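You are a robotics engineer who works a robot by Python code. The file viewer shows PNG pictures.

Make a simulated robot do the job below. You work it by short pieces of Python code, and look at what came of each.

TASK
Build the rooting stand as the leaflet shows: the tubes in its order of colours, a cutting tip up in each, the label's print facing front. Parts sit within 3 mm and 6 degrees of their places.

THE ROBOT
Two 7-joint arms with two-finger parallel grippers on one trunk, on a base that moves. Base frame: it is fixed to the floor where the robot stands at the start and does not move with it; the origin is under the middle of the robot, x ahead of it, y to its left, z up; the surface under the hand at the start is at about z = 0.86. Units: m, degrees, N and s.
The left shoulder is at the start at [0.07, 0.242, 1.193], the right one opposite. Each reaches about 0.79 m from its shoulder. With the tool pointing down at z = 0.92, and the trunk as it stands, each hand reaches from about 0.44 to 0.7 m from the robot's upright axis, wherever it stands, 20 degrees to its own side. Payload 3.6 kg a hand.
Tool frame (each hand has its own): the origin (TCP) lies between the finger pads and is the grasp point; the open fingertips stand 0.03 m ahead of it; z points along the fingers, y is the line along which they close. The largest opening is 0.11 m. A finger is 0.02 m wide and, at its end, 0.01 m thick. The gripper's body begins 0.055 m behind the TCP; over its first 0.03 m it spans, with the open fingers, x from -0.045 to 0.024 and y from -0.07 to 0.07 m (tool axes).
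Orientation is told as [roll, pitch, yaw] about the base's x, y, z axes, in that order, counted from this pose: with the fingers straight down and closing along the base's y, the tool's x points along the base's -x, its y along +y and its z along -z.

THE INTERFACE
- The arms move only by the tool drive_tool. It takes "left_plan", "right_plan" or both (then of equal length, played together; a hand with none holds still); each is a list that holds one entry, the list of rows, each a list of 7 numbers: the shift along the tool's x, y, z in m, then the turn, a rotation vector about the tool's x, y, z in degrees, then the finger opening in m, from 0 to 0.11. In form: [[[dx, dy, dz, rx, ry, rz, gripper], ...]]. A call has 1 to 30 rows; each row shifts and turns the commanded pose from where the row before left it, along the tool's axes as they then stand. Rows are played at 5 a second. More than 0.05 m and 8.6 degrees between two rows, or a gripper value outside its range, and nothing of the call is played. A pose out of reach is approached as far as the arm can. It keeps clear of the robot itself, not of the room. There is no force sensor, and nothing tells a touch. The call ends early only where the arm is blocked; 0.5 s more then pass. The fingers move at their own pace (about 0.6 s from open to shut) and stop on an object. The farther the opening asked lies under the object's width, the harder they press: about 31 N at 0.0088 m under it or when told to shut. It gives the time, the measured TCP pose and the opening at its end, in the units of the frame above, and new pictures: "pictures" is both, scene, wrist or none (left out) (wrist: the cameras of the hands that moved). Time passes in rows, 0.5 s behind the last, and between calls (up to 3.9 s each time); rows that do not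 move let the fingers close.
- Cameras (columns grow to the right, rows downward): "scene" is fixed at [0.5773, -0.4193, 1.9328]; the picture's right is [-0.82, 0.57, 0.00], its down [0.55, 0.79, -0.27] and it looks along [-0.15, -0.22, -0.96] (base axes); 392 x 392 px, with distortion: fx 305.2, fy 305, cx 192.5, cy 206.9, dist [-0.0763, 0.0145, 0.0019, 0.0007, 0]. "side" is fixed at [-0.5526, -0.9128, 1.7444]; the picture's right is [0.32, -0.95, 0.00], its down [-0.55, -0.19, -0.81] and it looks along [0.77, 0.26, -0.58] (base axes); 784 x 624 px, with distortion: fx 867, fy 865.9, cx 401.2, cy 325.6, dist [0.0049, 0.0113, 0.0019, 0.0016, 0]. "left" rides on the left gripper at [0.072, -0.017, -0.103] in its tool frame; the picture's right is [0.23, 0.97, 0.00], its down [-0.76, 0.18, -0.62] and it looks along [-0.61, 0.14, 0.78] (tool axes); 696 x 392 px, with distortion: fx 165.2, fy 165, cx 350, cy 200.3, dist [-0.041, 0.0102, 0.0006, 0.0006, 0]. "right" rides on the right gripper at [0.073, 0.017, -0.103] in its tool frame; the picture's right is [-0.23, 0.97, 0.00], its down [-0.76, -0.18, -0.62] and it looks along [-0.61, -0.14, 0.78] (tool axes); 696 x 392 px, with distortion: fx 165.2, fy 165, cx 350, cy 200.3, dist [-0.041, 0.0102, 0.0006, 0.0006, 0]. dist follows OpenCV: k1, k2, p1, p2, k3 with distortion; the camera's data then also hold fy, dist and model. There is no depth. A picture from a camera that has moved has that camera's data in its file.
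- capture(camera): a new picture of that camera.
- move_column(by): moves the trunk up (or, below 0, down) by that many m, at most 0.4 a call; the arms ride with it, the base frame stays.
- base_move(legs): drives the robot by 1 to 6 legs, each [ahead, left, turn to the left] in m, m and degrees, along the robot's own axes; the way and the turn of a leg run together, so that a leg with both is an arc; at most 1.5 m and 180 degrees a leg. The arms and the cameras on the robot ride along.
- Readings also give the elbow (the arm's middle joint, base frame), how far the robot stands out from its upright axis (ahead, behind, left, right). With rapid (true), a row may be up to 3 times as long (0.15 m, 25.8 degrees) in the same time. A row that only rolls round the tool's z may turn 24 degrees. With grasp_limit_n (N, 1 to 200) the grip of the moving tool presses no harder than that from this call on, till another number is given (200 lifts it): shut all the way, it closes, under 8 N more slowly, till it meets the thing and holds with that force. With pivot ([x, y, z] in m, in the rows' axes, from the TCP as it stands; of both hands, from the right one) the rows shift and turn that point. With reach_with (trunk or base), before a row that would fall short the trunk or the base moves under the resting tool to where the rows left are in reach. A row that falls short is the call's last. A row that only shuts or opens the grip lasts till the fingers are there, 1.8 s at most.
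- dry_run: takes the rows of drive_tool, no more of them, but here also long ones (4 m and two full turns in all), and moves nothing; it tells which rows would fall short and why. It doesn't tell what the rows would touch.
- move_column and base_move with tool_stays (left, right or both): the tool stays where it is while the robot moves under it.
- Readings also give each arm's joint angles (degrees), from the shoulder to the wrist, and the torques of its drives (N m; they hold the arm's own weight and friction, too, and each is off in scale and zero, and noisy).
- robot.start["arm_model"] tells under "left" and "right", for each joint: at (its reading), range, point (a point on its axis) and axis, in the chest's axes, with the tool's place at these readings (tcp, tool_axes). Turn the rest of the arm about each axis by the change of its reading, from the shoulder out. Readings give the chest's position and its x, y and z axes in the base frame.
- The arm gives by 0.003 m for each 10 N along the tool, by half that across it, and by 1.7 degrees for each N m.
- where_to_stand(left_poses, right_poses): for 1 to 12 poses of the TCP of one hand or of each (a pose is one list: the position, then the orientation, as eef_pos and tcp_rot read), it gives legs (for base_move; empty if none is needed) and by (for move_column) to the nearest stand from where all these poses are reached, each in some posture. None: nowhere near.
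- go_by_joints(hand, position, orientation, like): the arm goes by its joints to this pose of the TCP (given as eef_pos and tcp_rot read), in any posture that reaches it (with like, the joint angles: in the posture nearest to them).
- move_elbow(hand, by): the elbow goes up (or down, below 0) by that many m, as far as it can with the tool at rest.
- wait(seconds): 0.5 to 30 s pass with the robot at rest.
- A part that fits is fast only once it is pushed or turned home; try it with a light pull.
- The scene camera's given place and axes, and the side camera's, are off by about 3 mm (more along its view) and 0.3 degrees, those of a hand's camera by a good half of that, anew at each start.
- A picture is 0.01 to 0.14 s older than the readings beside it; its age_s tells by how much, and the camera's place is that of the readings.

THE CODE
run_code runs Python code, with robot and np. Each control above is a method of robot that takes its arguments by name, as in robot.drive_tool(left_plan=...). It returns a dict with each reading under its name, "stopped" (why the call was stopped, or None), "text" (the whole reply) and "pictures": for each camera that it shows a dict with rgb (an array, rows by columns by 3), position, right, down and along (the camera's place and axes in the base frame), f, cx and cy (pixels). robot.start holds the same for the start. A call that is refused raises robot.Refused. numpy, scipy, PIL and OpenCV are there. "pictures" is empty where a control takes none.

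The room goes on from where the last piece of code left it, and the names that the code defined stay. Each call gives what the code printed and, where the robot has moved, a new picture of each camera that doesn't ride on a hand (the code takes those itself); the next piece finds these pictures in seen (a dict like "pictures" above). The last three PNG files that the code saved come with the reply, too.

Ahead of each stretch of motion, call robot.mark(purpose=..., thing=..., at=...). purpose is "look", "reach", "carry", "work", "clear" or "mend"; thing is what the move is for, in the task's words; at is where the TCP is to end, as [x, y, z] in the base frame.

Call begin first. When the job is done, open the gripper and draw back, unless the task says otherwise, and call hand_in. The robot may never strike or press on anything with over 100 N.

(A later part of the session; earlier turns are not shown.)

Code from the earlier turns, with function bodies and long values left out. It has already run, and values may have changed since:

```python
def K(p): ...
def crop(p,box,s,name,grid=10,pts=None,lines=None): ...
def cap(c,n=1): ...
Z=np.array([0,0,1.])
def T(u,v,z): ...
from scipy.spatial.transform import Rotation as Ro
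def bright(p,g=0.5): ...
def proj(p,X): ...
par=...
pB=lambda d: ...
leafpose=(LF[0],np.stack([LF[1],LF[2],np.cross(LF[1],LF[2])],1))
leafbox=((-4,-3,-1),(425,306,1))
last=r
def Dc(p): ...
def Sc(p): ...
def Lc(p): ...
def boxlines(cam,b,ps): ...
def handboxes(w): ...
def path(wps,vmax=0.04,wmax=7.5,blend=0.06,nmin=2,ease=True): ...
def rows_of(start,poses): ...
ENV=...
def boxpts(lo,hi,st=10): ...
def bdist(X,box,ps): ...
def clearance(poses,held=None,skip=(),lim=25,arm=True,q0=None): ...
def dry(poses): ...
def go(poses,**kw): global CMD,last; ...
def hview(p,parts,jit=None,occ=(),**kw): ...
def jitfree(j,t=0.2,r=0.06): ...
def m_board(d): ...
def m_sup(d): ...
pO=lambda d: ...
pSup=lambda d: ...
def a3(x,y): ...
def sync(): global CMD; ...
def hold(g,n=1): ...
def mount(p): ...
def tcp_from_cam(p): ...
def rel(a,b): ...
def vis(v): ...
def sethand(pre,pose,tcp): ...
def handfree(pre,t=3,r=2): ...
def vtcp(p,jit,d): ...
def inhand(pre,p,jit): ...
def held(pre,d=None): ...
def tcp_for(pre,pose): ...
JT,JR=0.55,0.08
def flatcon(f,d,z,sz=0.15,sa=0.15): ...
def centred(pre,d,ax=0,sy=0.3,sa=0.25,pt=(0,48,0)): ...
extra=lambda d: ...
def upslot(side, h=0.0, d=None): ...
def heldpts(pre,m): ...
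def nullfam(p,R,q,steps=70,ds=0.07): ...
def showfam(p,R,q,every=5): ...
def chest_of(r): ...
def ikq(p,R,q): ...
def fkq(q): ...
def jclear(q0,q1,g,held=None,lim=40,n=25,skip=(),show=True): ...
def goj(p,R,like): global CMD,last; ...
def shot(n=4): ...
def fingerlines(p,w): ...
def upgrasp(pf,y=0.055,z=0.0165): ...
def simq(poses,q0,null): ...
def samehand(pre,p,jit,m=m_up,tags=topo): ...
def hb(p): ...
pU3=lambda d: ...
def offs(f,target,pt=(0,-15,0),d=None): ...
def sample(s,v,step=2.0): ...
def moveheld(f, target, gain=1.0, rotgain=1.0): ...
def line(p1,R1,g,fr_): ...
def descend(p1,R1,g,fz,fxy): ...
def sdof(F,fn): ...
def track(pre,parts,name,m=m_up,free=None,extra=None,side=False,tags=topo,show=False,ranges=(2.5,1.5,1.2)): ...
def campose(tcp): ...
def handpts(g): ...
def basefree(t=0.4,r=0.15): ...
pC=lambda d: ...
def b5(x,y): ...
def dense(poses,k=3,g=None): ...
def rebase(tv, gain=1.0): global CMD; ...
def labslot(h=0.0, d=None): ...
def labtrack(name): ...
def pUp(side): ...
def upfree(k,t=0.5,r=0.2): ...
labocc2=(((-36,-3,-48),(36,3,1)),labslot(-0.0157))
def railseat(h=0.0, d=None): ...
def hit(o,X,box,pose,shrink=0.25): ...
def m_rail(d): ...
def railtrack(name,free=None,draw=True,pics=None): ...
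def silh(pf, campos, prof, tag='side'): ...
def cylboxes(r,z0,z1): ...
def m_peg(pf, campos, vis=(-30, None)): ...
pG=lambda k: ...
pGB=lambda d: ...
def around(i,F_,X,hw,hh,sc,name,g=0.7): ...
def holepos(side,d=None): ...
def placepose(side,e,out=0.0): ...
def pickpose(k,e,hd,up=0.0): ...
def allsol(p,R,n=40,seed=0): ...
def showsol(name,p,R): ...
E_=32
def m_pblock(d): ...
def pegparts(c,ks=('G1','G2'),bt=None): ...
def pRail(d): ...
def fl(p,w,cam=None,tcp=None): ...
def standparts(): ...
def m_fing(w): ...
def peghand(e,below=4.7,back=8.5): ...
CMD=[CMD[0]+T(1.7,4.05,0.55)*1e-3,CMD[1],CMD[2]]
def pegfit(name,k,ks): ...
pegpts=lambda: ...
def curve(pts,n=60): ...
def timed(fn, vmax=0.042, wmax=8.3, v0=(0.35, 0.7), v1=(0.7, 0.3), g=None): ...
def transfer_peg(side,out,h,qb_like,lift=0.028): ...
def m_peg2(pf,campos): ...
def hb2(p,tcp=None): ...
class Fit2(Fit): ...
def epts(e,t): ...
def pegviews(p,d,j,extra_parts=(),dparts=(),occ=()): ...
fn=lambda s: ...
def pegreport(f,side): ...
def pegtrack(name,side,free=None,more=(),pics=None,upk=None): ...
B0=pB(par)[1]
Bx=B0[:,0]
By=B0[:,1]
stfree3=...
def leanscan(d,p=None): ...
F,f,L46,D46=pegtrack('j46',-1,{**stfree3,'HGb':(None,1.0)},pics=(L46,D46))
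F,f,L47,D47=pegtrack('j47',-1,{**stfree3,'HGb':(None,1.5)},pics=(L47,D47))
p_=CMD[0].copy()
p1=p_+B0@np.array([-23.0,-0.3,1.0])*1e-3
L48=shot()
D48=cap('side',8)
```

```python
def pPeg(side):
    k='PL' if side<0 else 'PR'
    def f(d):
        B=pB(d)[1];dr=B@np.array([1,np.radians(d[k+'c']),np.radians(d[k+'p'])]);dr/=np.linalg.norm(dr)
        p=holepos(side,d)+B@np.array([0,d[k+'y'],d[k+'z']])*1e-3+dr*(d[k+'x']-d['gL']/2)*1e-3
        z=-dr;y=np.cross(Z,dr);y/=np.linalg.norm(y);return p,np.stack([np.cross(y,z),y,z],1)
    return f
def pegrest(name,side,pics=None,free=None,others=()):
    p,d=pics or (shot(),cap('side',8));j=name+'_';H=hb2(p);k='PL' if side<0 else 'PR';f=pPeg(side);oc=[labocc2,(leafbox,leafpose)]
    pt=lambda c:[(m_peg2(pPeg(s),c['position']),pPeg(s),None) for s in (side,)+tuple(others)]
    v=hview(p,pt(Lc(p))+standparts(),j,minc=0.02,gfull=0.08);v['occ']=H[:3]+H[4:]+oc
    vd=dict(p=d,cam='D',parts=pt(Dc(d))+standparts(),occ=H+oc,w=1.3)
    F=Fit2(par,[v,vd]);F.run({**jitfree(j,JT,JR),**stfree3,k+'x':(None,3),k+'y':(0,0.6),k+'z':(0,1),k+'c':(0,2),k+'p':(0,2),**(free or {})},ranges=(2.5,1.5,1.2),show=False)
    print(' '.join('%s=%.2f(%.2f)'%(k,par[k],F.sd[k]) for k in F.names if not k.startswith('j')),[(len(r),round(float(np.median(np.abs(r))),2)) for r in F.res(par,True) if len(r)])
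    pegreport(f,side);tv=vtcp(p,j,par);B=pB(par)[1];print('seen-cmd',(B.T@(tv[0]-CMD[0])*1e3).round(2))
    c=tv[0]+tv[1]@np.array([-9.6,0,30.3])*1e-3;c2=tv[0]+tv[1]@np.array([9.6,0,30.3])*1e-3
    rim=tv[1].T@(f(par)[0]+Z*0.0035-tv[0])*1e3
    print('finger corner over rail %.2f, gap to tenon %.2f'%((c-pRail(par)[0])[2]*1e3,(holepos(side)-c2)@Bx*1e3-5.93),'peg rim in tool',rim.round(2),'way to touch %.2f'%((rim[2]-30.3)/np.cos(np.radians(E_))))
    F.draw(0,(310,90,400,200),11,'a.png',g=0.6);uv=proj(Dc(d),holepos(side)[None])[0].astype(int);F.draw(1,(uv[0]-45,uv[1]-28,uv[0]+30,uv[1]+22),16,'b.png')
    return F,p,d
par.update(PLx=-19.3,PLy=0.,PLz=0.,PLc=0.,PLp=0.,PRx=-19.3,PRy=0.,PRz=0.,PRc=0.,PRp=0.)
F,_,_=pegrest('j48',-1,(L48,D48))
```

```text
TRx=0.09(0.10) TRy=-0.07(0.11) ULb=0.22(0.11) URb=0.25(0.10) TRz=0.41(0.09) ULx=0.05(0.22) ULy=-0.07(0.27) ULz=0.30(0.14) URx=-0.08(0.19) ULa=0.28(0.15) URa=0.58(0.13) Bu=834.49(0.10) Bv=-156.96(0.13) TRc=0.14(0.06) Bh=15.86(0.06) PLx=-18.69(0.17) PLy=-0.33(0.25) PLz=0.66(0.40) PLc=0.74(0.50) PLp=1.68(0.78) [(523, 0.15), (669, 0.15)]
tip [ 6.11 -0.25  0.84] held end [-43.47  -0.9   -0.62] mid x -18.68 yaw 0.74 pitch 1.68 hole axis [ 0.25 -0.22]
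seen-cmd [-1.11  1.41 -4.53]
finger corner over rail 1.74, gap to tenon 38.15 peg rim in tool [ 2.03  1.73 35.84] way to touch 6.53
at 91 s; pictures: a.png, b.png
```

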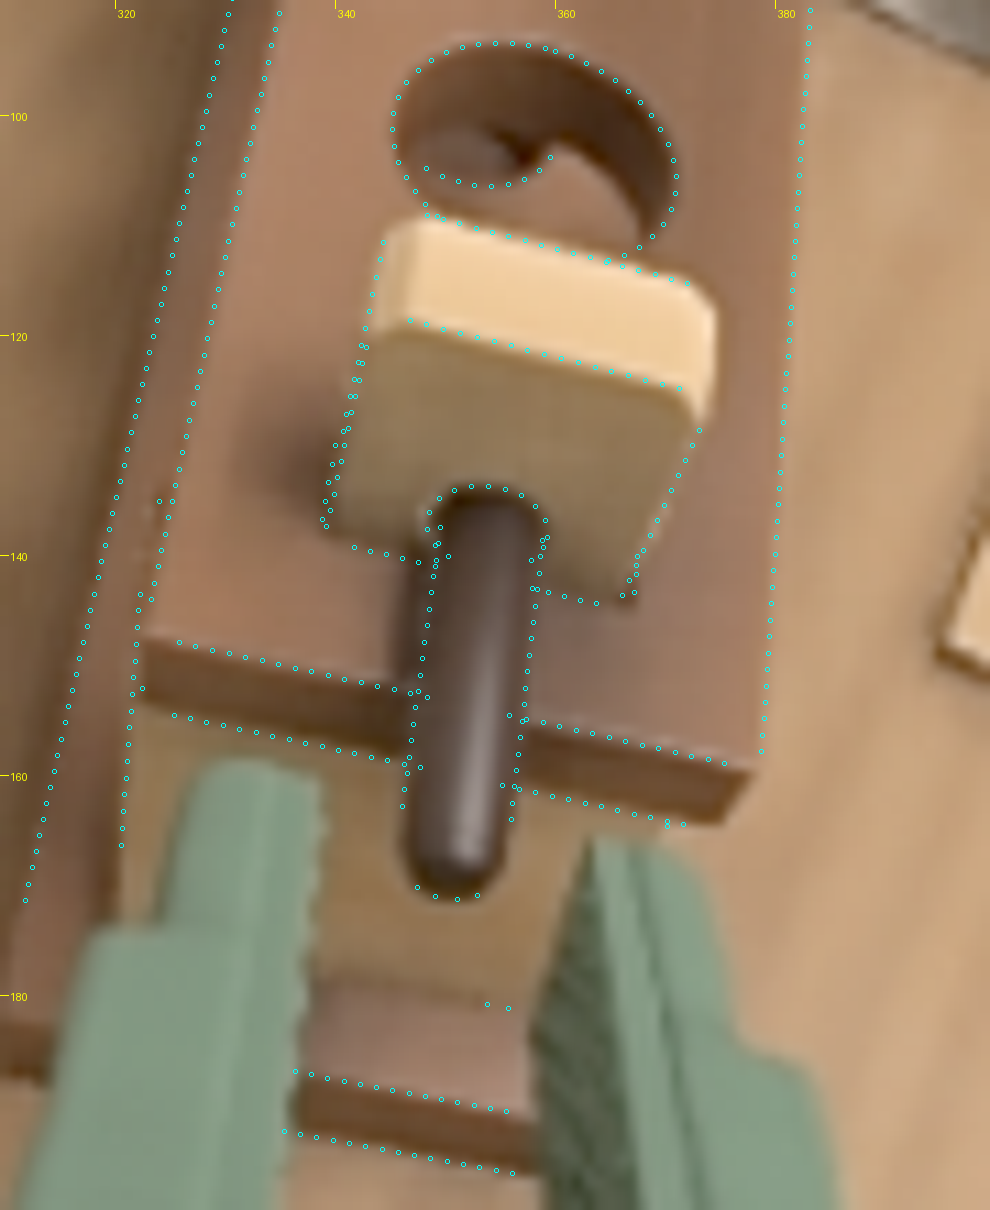

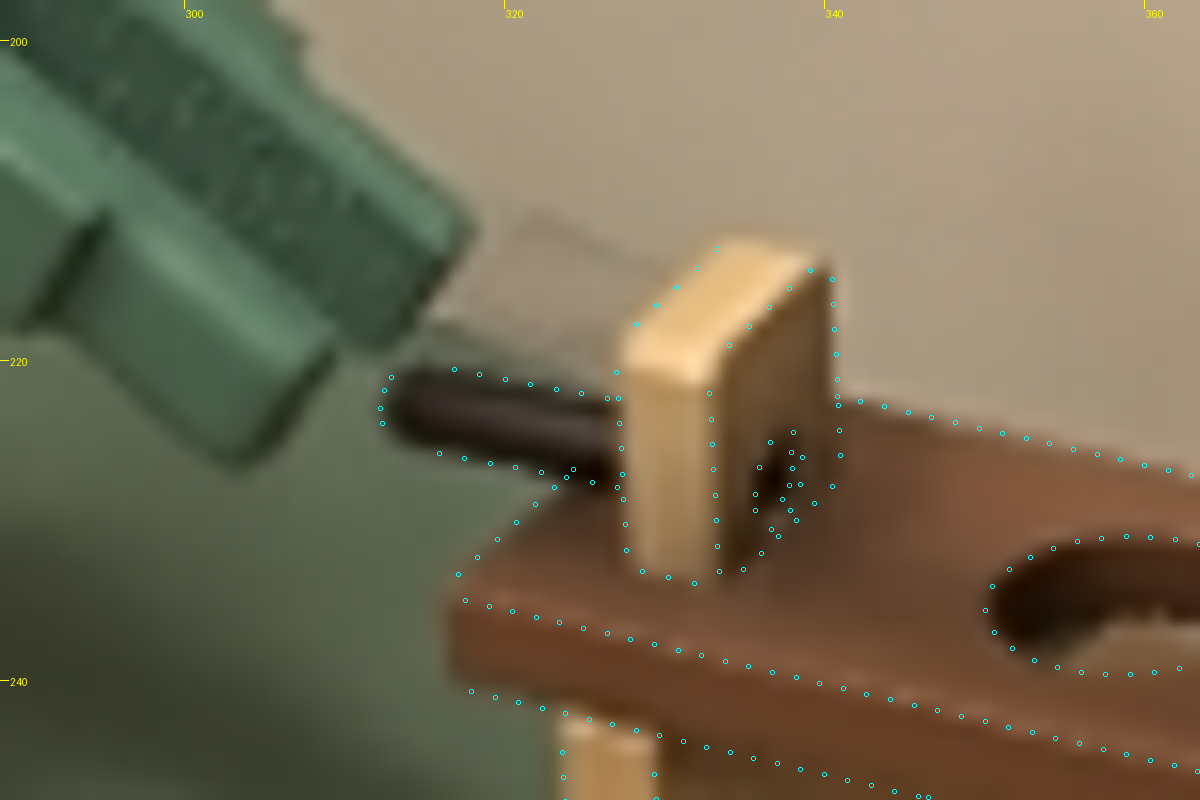

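```python
p_=CMD[0].copy();d_=B0@np.array([24.2,0,0.7])*1e-3
robot.mark(purpose='work',thing='peg',at=[float(x) for x in p_+d_])
go([(p_+d_*s,CMD[1],0.0) for s in(0.03,0.12,0.25,0.42,0.6,0.77,0.91,1.0)])
L49=shot();D49=cap('side',8)
leanscan(D49,L49);par['PLx']=-0.5-1.7*par['ULb'];par['PLp']=0
F,_,_=pegrest('j49',-1,(L49,D49))
```

```text
t=92.8 stopped: None | tcpT [ 791.8   -3.6 1002. ] err [ 1.2  2.4 -3.7] [-0.1   0.36  0.02] w 0.0 q [-34.5, 57.9, 82.6, 48.2, 144.4, -113.7, 135.3] tq [-1.68, 20.36, 5.96, 3.97, 0.95, 0.57, 0.01] el [0.47 0.06 1.09] chest z 1.1937
lean 0.0
TRx=0.17(0.10) TRy=-0.11(0.10) ULb=0.11(0.10) URb=0.22(0.10) TRz=0.38(0.08) ULx=0.45(0.20) ULy=-0.18(0.25) ULz=0.19(0.14) URx=-0.04(0.20) ULa=0.28(0.14) URa=0.43(0.12) Bu=834.42(0.10) Bv=-156.85(0.13) TRc=0.04(0.06) Bh=15.91(0.06) PLx=-0.47(0.23) PLy=-0.65(0.18) PLz=-0.65(0.24) PLc=-2.59(0.78) PLp=-1.26(0.70) [(496, 0.14), (660, 0.15)]
tip [24.3  -1.75 -1.18] held end [-25.23   0.49  -0.1 ] mid x -0.46 yaw -2.59 pitch -1.26 hole axis [ 0.25 -0.11]
seen-cmd [-0.78  1.12 -3.25]
finger corner over rail 3.72, gap to tenon 13.73 peg rim in tool [-2.55  0.31 31.44] way to touch 1.35
at 93 s; pictures: scene, side, a.png, b.png
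```

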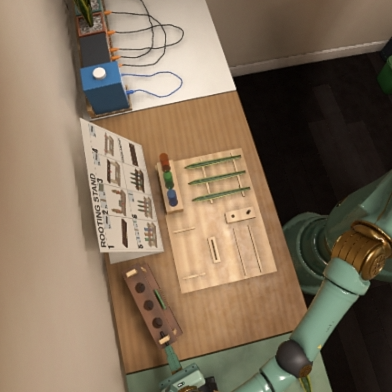

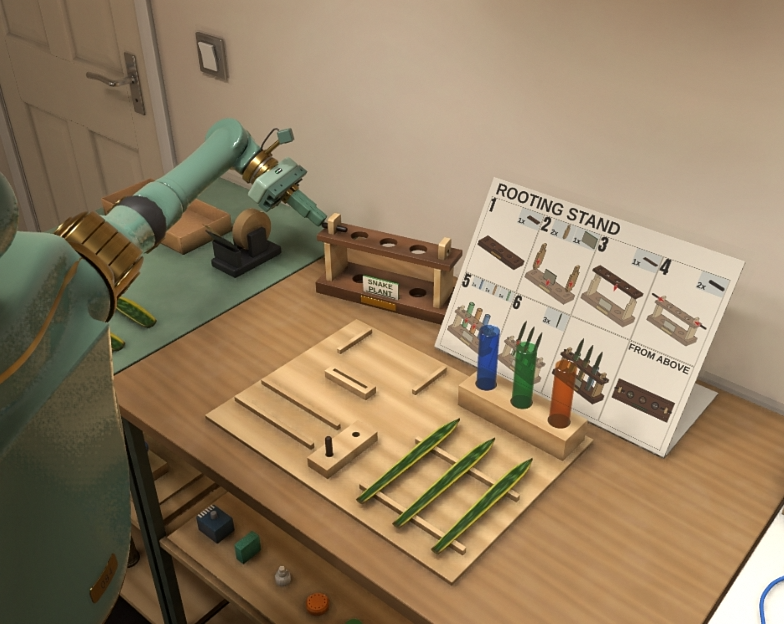

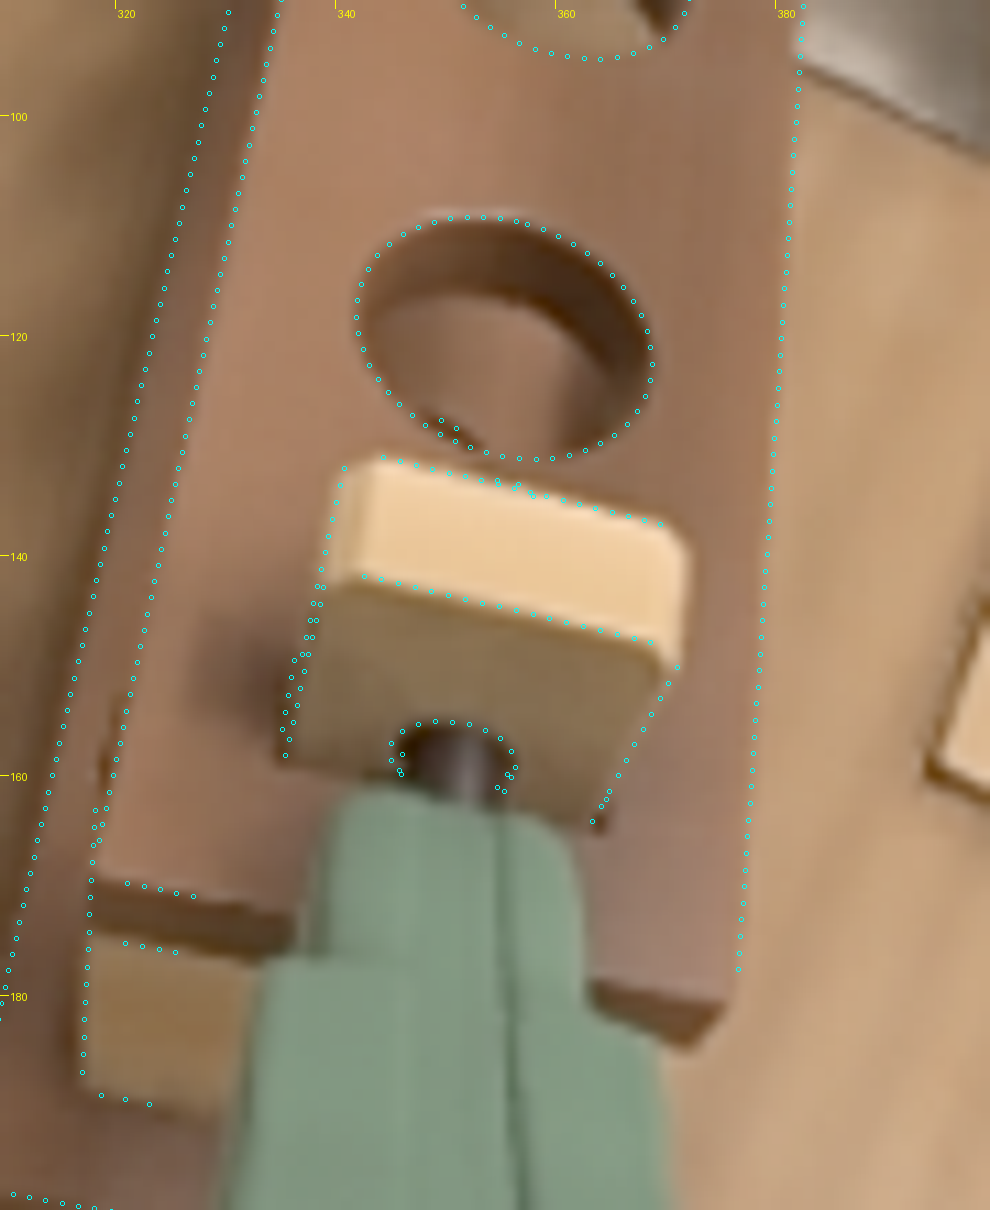

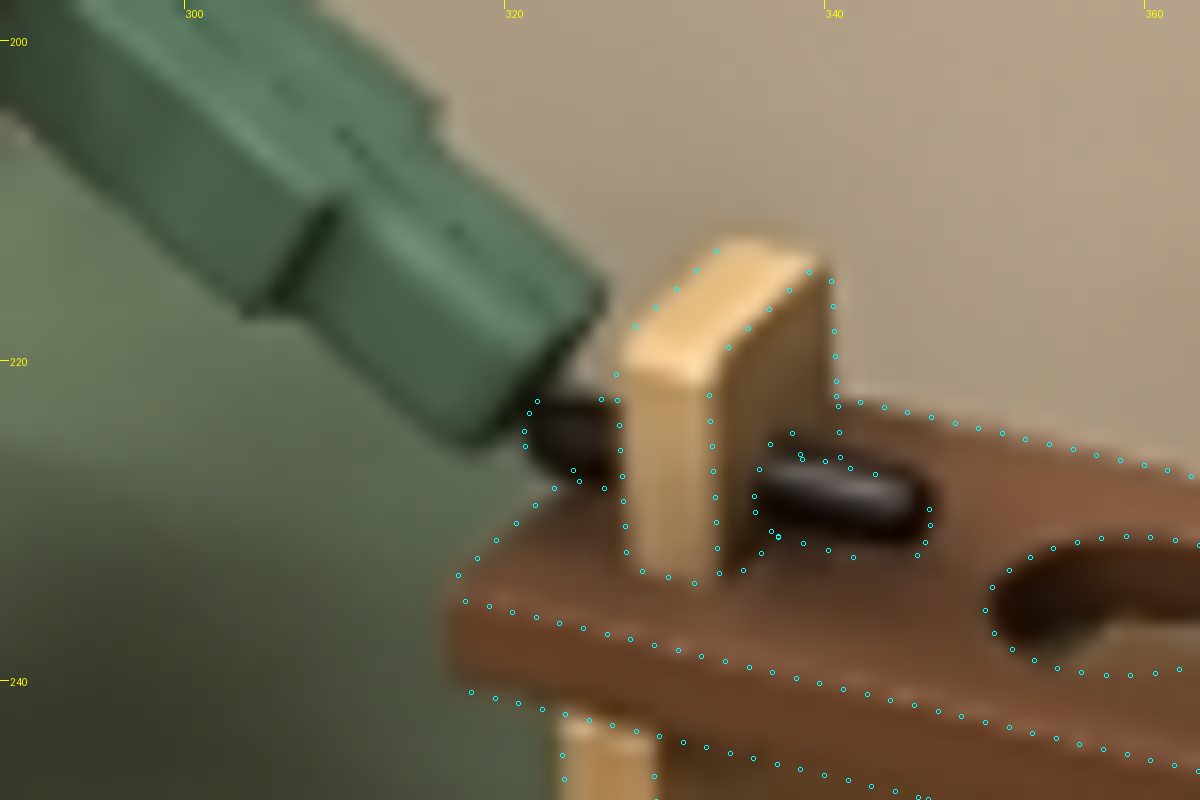

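```python
q0=np.array(last['left_joint angles'])
for hd in(200,210,218,226):
    p,R=pickpose('G1',E_,hd);q,e=ikq(p,R,np.array([-30,92,22,120,131,-65,-48.]));print(hd,q.round(),round(e,5))
HD=218
pp,Rp=pickpose('G1',E_,HD);pe=pp-Rp[:,2]*0.007+Z*0.004
qb,_=ikq(pe,Rp,np.array([-28,90,22,120,131,-68,-45.]))
pa=CMD[0]-Bx*0.012+Z*0.012;qa,_=ikq(pa,CMD[1],q0)
cv=curve([pa,pa+Z*0.05-Bx*0.01,T(0.69,-0.05,1.06),T(0.58,-0.26,1.04),pe+Z*0.06-Rp[:,2]*0.02,pe])
Ra,Rb=CMD[1],Rp
fn=lambda s:(cv(s),fkq(qa+(qb-qa)*s)[1] if 0<s<1 else (Ra if s<=0 else Rb))
psA=[(CMD[0]-Bx*0.005+Z*0.002,CMD[1],0.0),(pa,CMD[1],0.0)]
ps=timed(fn,wmax=8.55,v0=(0.8,),v1=(0.8,0.4),g=0.026);print(len(ps))
clearance(dense(psA+ps),lim=25);print([simq(psA+ps,q0,nl) for nl in(0,0.03)])
print(max(np.degrees(Ro.from_matrix(a[1].T@b[1]).magnitude()) for a,b in zip(ps[:-1],ps[1:])))
```

```text
200 [-39. 109.  19. 120. 139. -53. -68.] 0.00019
210 [-37. 102.  19. 124. 129. -53. -53.] 0.0
218 [-35.  96.  19. 127. 120. -53. -40.] 0.0
226 [-32.  89.  18. 131. 111. -56. -27.] 2e-05
29
rows 93 near: {('fing', 'upLt'): (13.8, 0), ('fing', 'rail'): (11.6, 0), ('fing', 'pegs'): (-5.2, 92), ('fing', 'pblock'): (22.4, 92)}
 min margin 11, max err 0.0000, end q [ -3.  75.   1. 128. 119. -81. -27.]
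[(array([   9.,   29.,   19.,  128.,  148., -164.,   20.]), 0, np.float64(0.0002), array([ 0.43, -0.11,  0.92])), (array([   2.,   52.,   10.,  128.,  123., -114.,  -12.]), 11, np.float64(0.0), array([ 0.5 , -0.04,  1.  ]))]
8.536654649991947
at 93 s; pictures: none, as the robot has not moved
```

```python
ENV['pegL']=(((-25,-5,-5),(25,5,5)),(holepos(-1),B0))
HD=212;pp,Rp=pickpose('G1',E_,HD)
for upz,bk,fw in((0.045,0.015,0.0),(0.05,0.01,0.03)):
  pa=CMD[0]-Bx*bk+Z*upz-By*fw;qa,_=ikq(pa,CMD[1],q0)
  for like in([-30,92,20,125,126,-62,-45],[-15,80,15,125,126,-75,-35]):
    pe=pp-Rp[:,2]*0.012+Z*0.016;qb,_=ikq(pe,Rp,np.array(like,float));print(qa.round(),qb.round());jclear(qa,qb,0.026,lim=40)
```

```text
[ -42.   59.   91.   51.  149. -118.  142.] [-30.  95.  20. 126. 129. -64. -44.]
near {('fing', 'upLt'): (28.1, 2), ('fing', 'pegs'): (6.7, 24), ('fing', 'pblock'): (38.7, 24)}
[[ 0.786  0.008  1.051]
 [ 0.799 -0.102  1.064]
 [ 0.777 -0.21   1.063]
 [ 0.725 -0.301  1.047]
 [ 0.649 -0.362  1.019]
 [ 0.559 -0.387  0.985]
 [ 0.466 -0.375  0.955]]
[ -42.   59.   91.   51.  149. -118.  142.] [-21.  99.   9. 126. 130. -59. -48.]
near {('fing', 'upLt'): (27.9, 1), ('fing', 'pegs'): (6.7, 24), ('fing', 'pblock'): (38.7, 24)}
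[[ 0.786  0.008  1.051]
 [ 0.8   -0.113  1.065]
 [ 0.776 -0.228  1.065]
 [ 0.72  -0.321  1.05 ]
 [ 0.641 -0.379  1.021]
 [ 0.552 -0.396  0.986]
 [ 0.466 -0.375  0.955]]
[ -43.   52.   92.   66.  148. -114.  147.] [-30.  95.  20. 126. 129. -64. -44.]
near {('fing', 'upLt'): (33.2, 1), ('fing', 'pegs'): (6.7, 24), ('fing', 'pblock'): (38.7, 24)}
[[ 0.759 -0.005  1.056]
 [ 0.767 -0.119  1.061]
 [ 0.743 -0.224  1.057]
 [ 0.691 -0.309  1.041]
 [ 0.621 -0.365  1.015]
 [ 0.543 -0.386  0.984]
 [ 0.466 -0.375  0.955]]
[ -43.   52.   92.   66.  148. -114.  147.] [-21.  99.   9. 126. 130. -59. -48.]
near {('fing', 'upLt'): (32.8, 1), ('fing', 'pegs'): (6.7, 24), ('fing', 'pblock'): (38.7, 24)}
[[ 0.759 -0.005  1.056]
 [ 0.768 -0.13   1.061]
 [ 0.74  -0.243  1.058]
 [ 0.684 -0.33   1.043]
 [ 0.612 -0.382  1.017]
 [ 0.535 -0.396  0.985]
 [ 0.466 -0.375  0.955]]
at 93 s; pictures: none, as the robot has not moved
```

```python
p_=CMD[0].copy();R_=CMD[1];pa=p_-Bx*0.012+Z*0.052-By*0.03
robot.mark(purpose='clear',thing='peg',at=[float(x) for x in pa])
go([(p_-Bx*0.006+Z*0.003,R_,0.0),(p_-Bx*0.012+Z*0.016-By*0.003,R_,0.026),(p_-Bx*0.013+Z*0.037-By*0.016,R_,0.026),(pa,R_,0.026)])
L50=shot();D50=cap('side',8)
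pe=pp-Rp[:,2]*0.012+Z*0.016;qb,_=ikq(pe,Rp,np.array([-30,92,20,125,126,-62,-45.]))
r_=jclear(np.array(last['left_joint angles']),qb,0.026,lim=25)
if set(k[1] for k in r_)<= {'pegs'}:
    robot.mark(purpose='reach',thing='peg',at=[float(x) for x in pp])
    goj(pe,Rp,qb)
    L51,D51,tv=pegfit('j51','G1',('G1',))
crop(bright(L50,0.6),(250,90,400,220),8,'c.png')
```

```text
t=94.1 stopped: None | tcpT [ 762.    -0.7 1054.9] err [ 3.6  2.  -2.8] [0.09 0.42 0.12] w 0.026 q [-43.9, 52.7, 92.0, 63.0, 149.0, -115.0, 146.2] tq [-2.59, 16.61, 6.83, 3.6, 0.94, 0.63, 0.0] el [0.44 0.09 1.09] chest z 1.1937
near {('fing', 'pegs'): (6.7, 24)}
[[ 0.762  0.001  1.055]
 [ 0.772 -0.113  1.061]
 [ 0.748 -0.22   1.056]
 [ 0.697 -0.307  1.04 ]
 [ 0.625 -0.364  1.015]
 [ 0.545 -0.386  0.984]
 [ 0.466 -0.375  0.955]]
t=98.0 None err [-0.  -0.5 -1.2] [-0.07 -0.04  0.05] w 0.026 q [-34.0, 94.6, 23.3, 125.1, 128.1, -63.2, -44.7] el [ 0.57 -0.04  1.21] chest z 1.1988
j51_0=-0.35(0.21) j51_1=-0.05(0.22) j51_2=-0.68(0.17) j51_3=-0.02(0.07) j51_4=-0.00(0.06) j51_5=-0.01(0.07)
views: [(245, 0.11)]
seen-cmd [-0.24 -0.82 -0.56] peg top in tool [-1.27 -0.75 45.36] below -0.91 back -17.19
at 98 s; pictures: scene, side, a.png, b.png, c.png
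```

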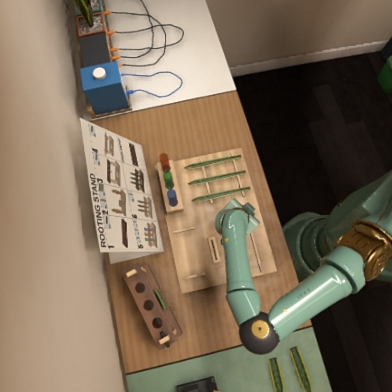

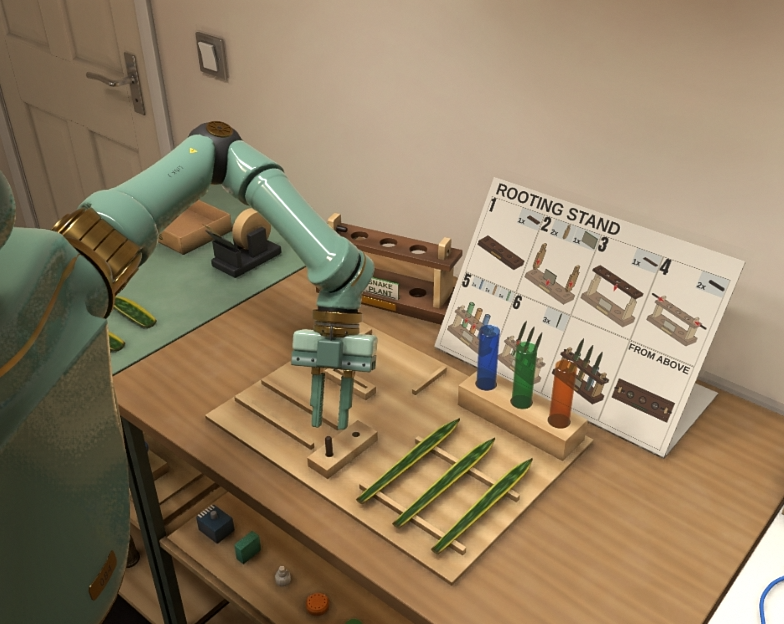

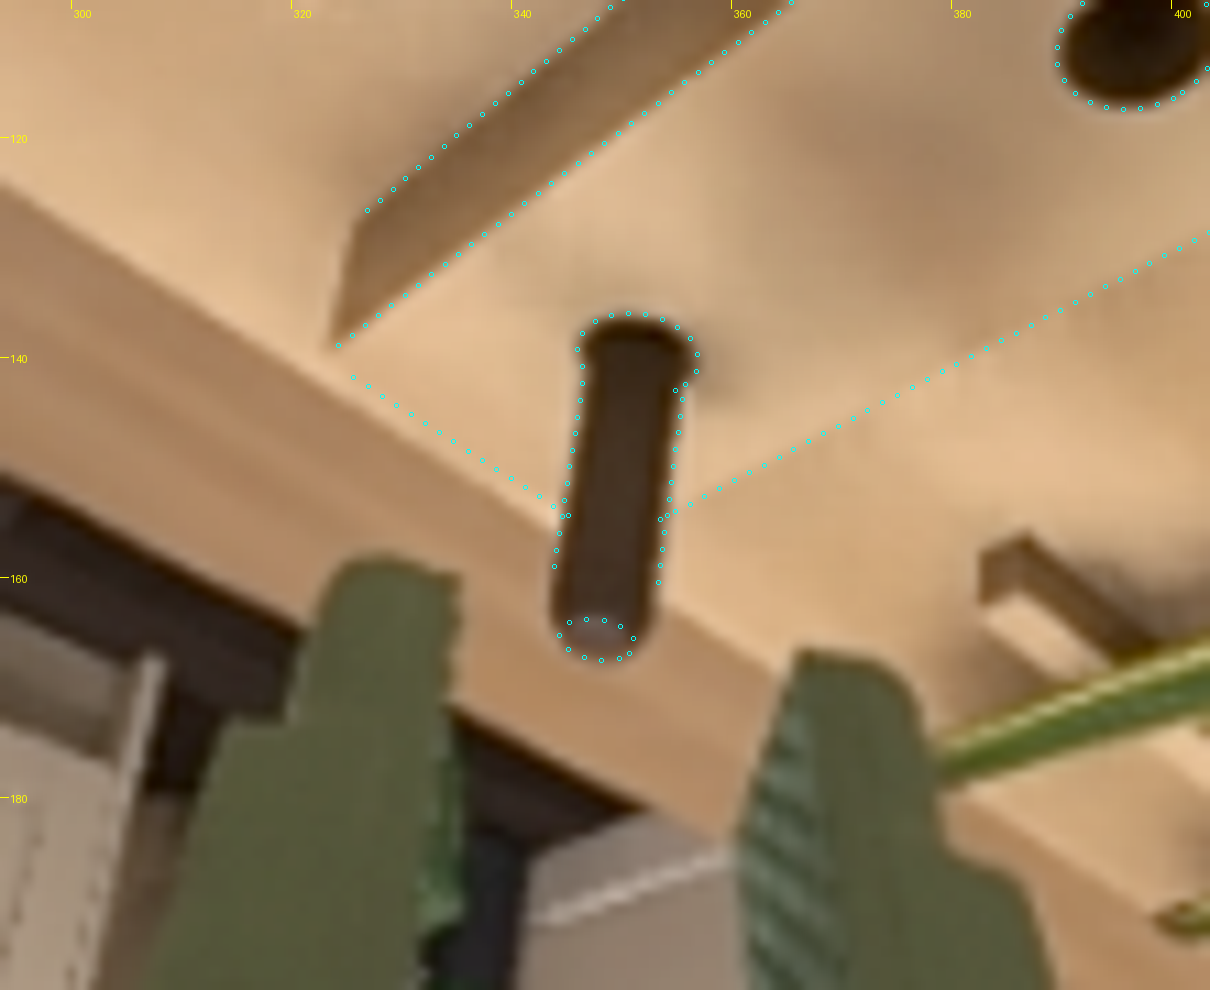

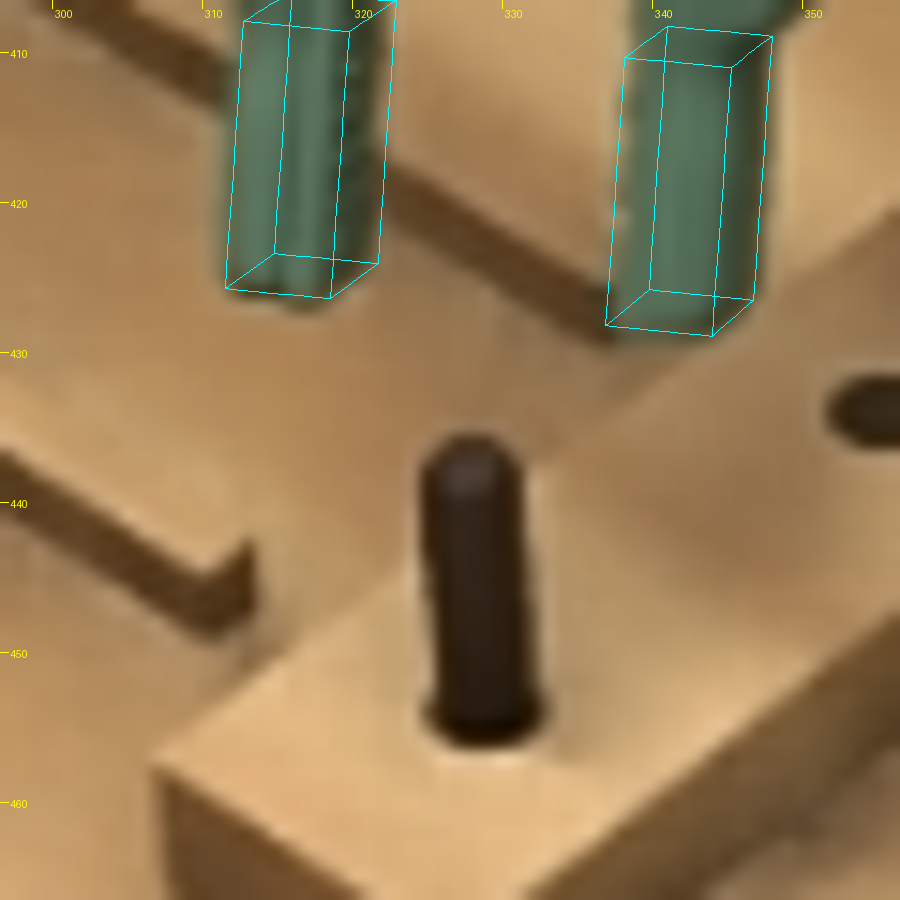

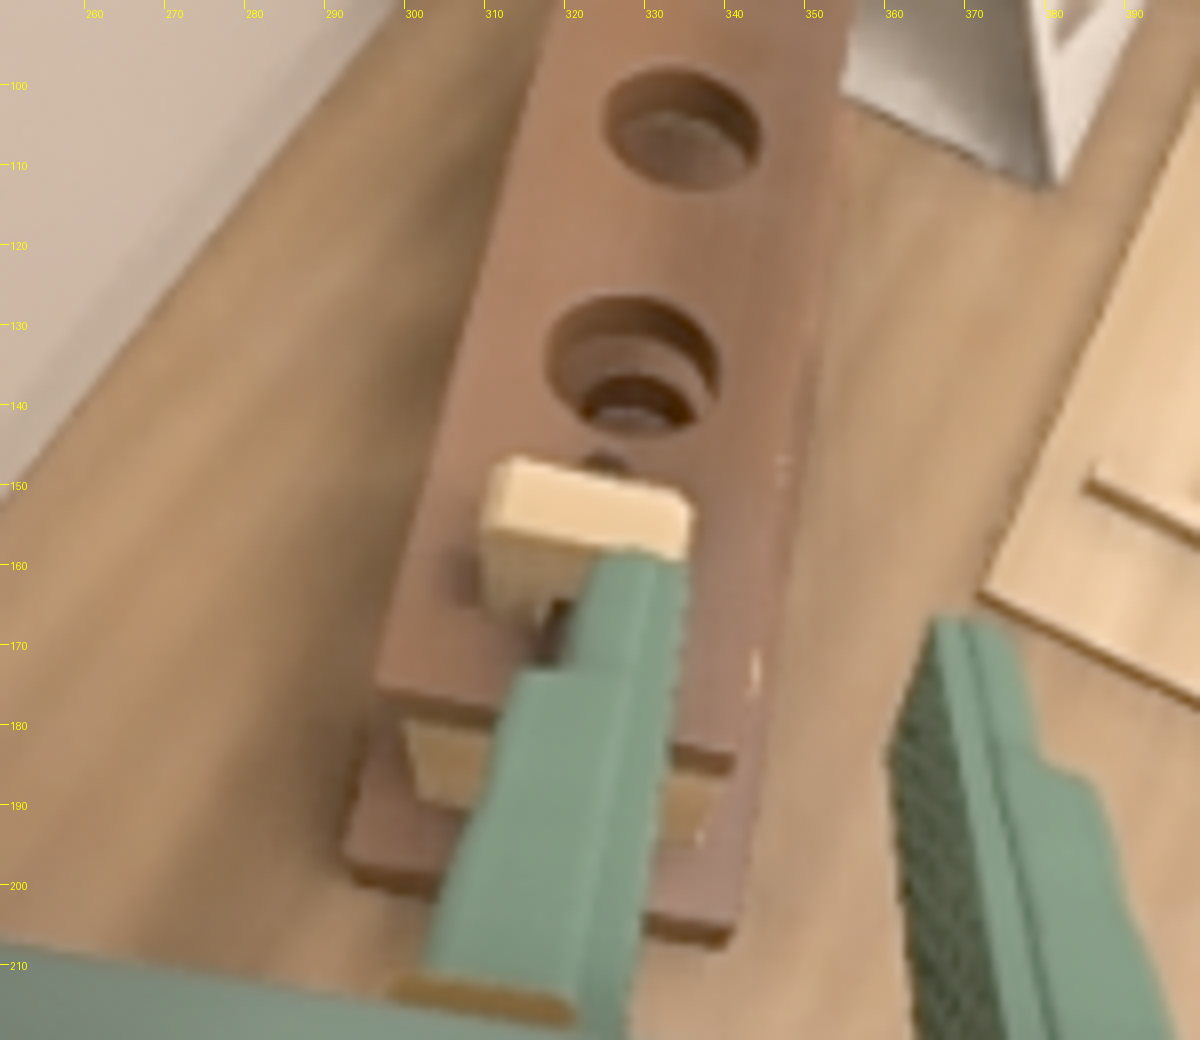

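```python
o_,Rh_=peghand(E_,4.1,10.3);pp=pG('G1')(par)[0]-Rp@o_
go(line(pp+T(0.8,0.9,-1.2)*1e-3,Rp,0.02,[0.35,0.72,0.92,1.0]))
L52,D52,tv=pegfit('j52','G1',('G1',))
```

```text
t=99.6 stopped: None | tcpT [ 460.9 -376.   927.2] err [-0.6  0.7  1. ] [-0.  0.  0.] w 0.02 q [-40.3, 99.0, 22.1, 124.0, 125.5, -53.4, -50.0] tq [5.22, 9.46, 8.26, 1.39, 0.43, 0.26, 0.05] el [ 0.57 -0.06  1.22] chest z 1.1988
j52_0=0.13(0.19) j52_1=0.59(0.19) j52_2=0.89(0.15) j52_3=-0.10(0.07) j52_4=0.07(0.07) j52_5=-0.04(0.06)
views: [(229, 0.14)]
seen-cmd [-0.95  0.11  0.79] peg top in tool [-12.13   0.8   19.28] below 3.70 back 10.69
at 100 s; pictures: scene, side, a.png, b.png
```

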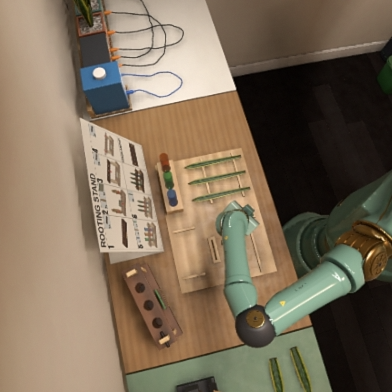

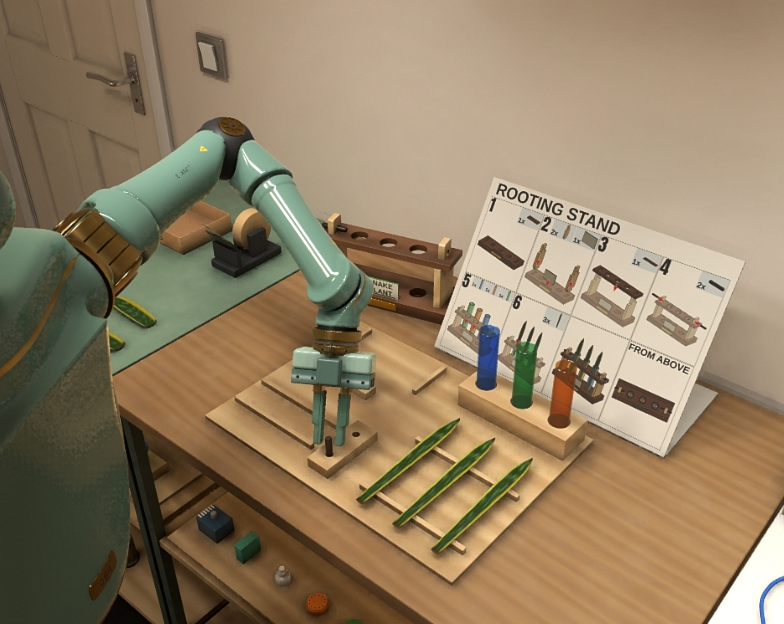

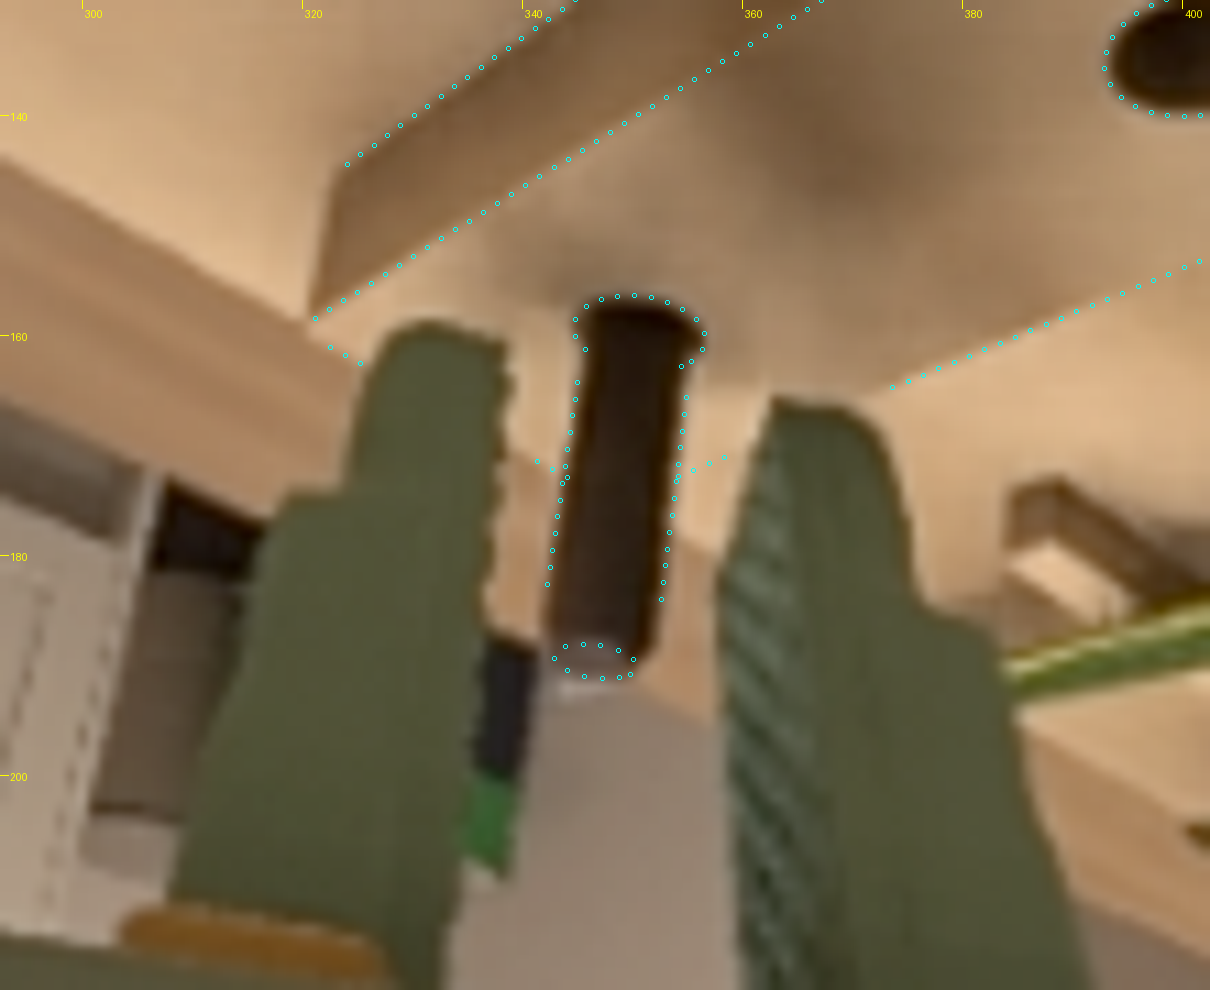

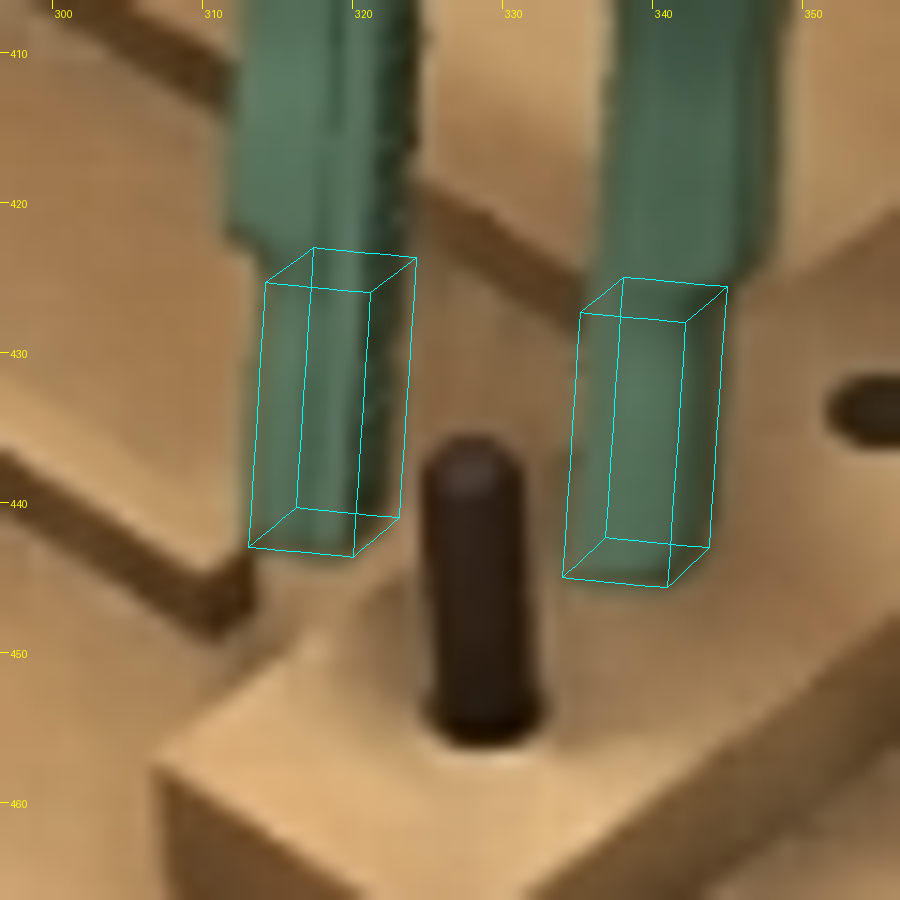

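```python
go([(CMD[0],CMD[1],0.0)])
if 0.007<last['left_width']<0.0105:
    robot.mark(purpose='carry',thing='peg',at=[float(x) for x in placepose(1,E_,0.02)[0]])
    go([(CMD[0]+Z*z,CMD[1],0.0) for z in(0.004,0.012,0.024,0.038)])
L53=shot();D53=cap('side',6)
par.update(HGx=-12.13,HGy=0.,HGz=19.28,HGa=0.,HGb=0.,HGc=0.)
f,v53,d53=pegviews(L53,D53,'j53_',[(m_pblock,pGB,None)])
hgfree={'HGx':(-12.13,0.4),'HGz':(19.4,0.4),'HGy':(0,0.3),'HGa':(0,1),'HGb':(0,1.5)}
F=Fit2(par,[v53,d53]);F.run({**jitfree('j53_',JT,JR),**hgfree},ranges=(2.5,1.5,1.2))
F.draw(0,(310,120,390,200),12,'a.png',g=0.6);F.draw(1,(305,400,350,460),16,'b.png')
```

```text
t=100.2 stopped: None | tcpT [ 461.  -375.8  927.7] err [-0.5  1.   1.5] [-0.09 -0.17  0.11] w 0.0088 q [-40.1, 98.8, 22.0, 124.1, 125.4, -53.5, -49.8] tq [4.93, 9.96, 6.81, 2.21, 0.39, 0.04, 0.07] el [ 0.57 -0.06  1.21] chest z 1.1989
t=101.4 stopped: None | tcpT [ 461.  -376.1  966.7] err [-0.6  0.6  2.5] [-0.02 -0.13  0.05] w 0.0088 q [-31.1, 94.2, 22.5, 126.4, 128.6, -64.9, -42.3] tq [4.38, 12.49, 8.26, 0.99, 0.51, 0.48, -0.02] el [ 0.57 -0.05  1.21] chest z 1.1989
j53_0=-0.37(0.21) j53_1=0.31(0.24) j53_2=1.15(0.18) j53_3=-0.13(0.07) j53_4=0.03(0.06) j53_5=-0.06(0.06) HGx=-12.37(0.24) HGz=19.97(0.22) HGy=-0.33(0.17) HGa=-0.87(0.33) HGb=-0.03(0.40)
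views: [(258, 0.14), (25, 0.13)]
at 101 s; pictures: scene, side, a.png, b.png
```

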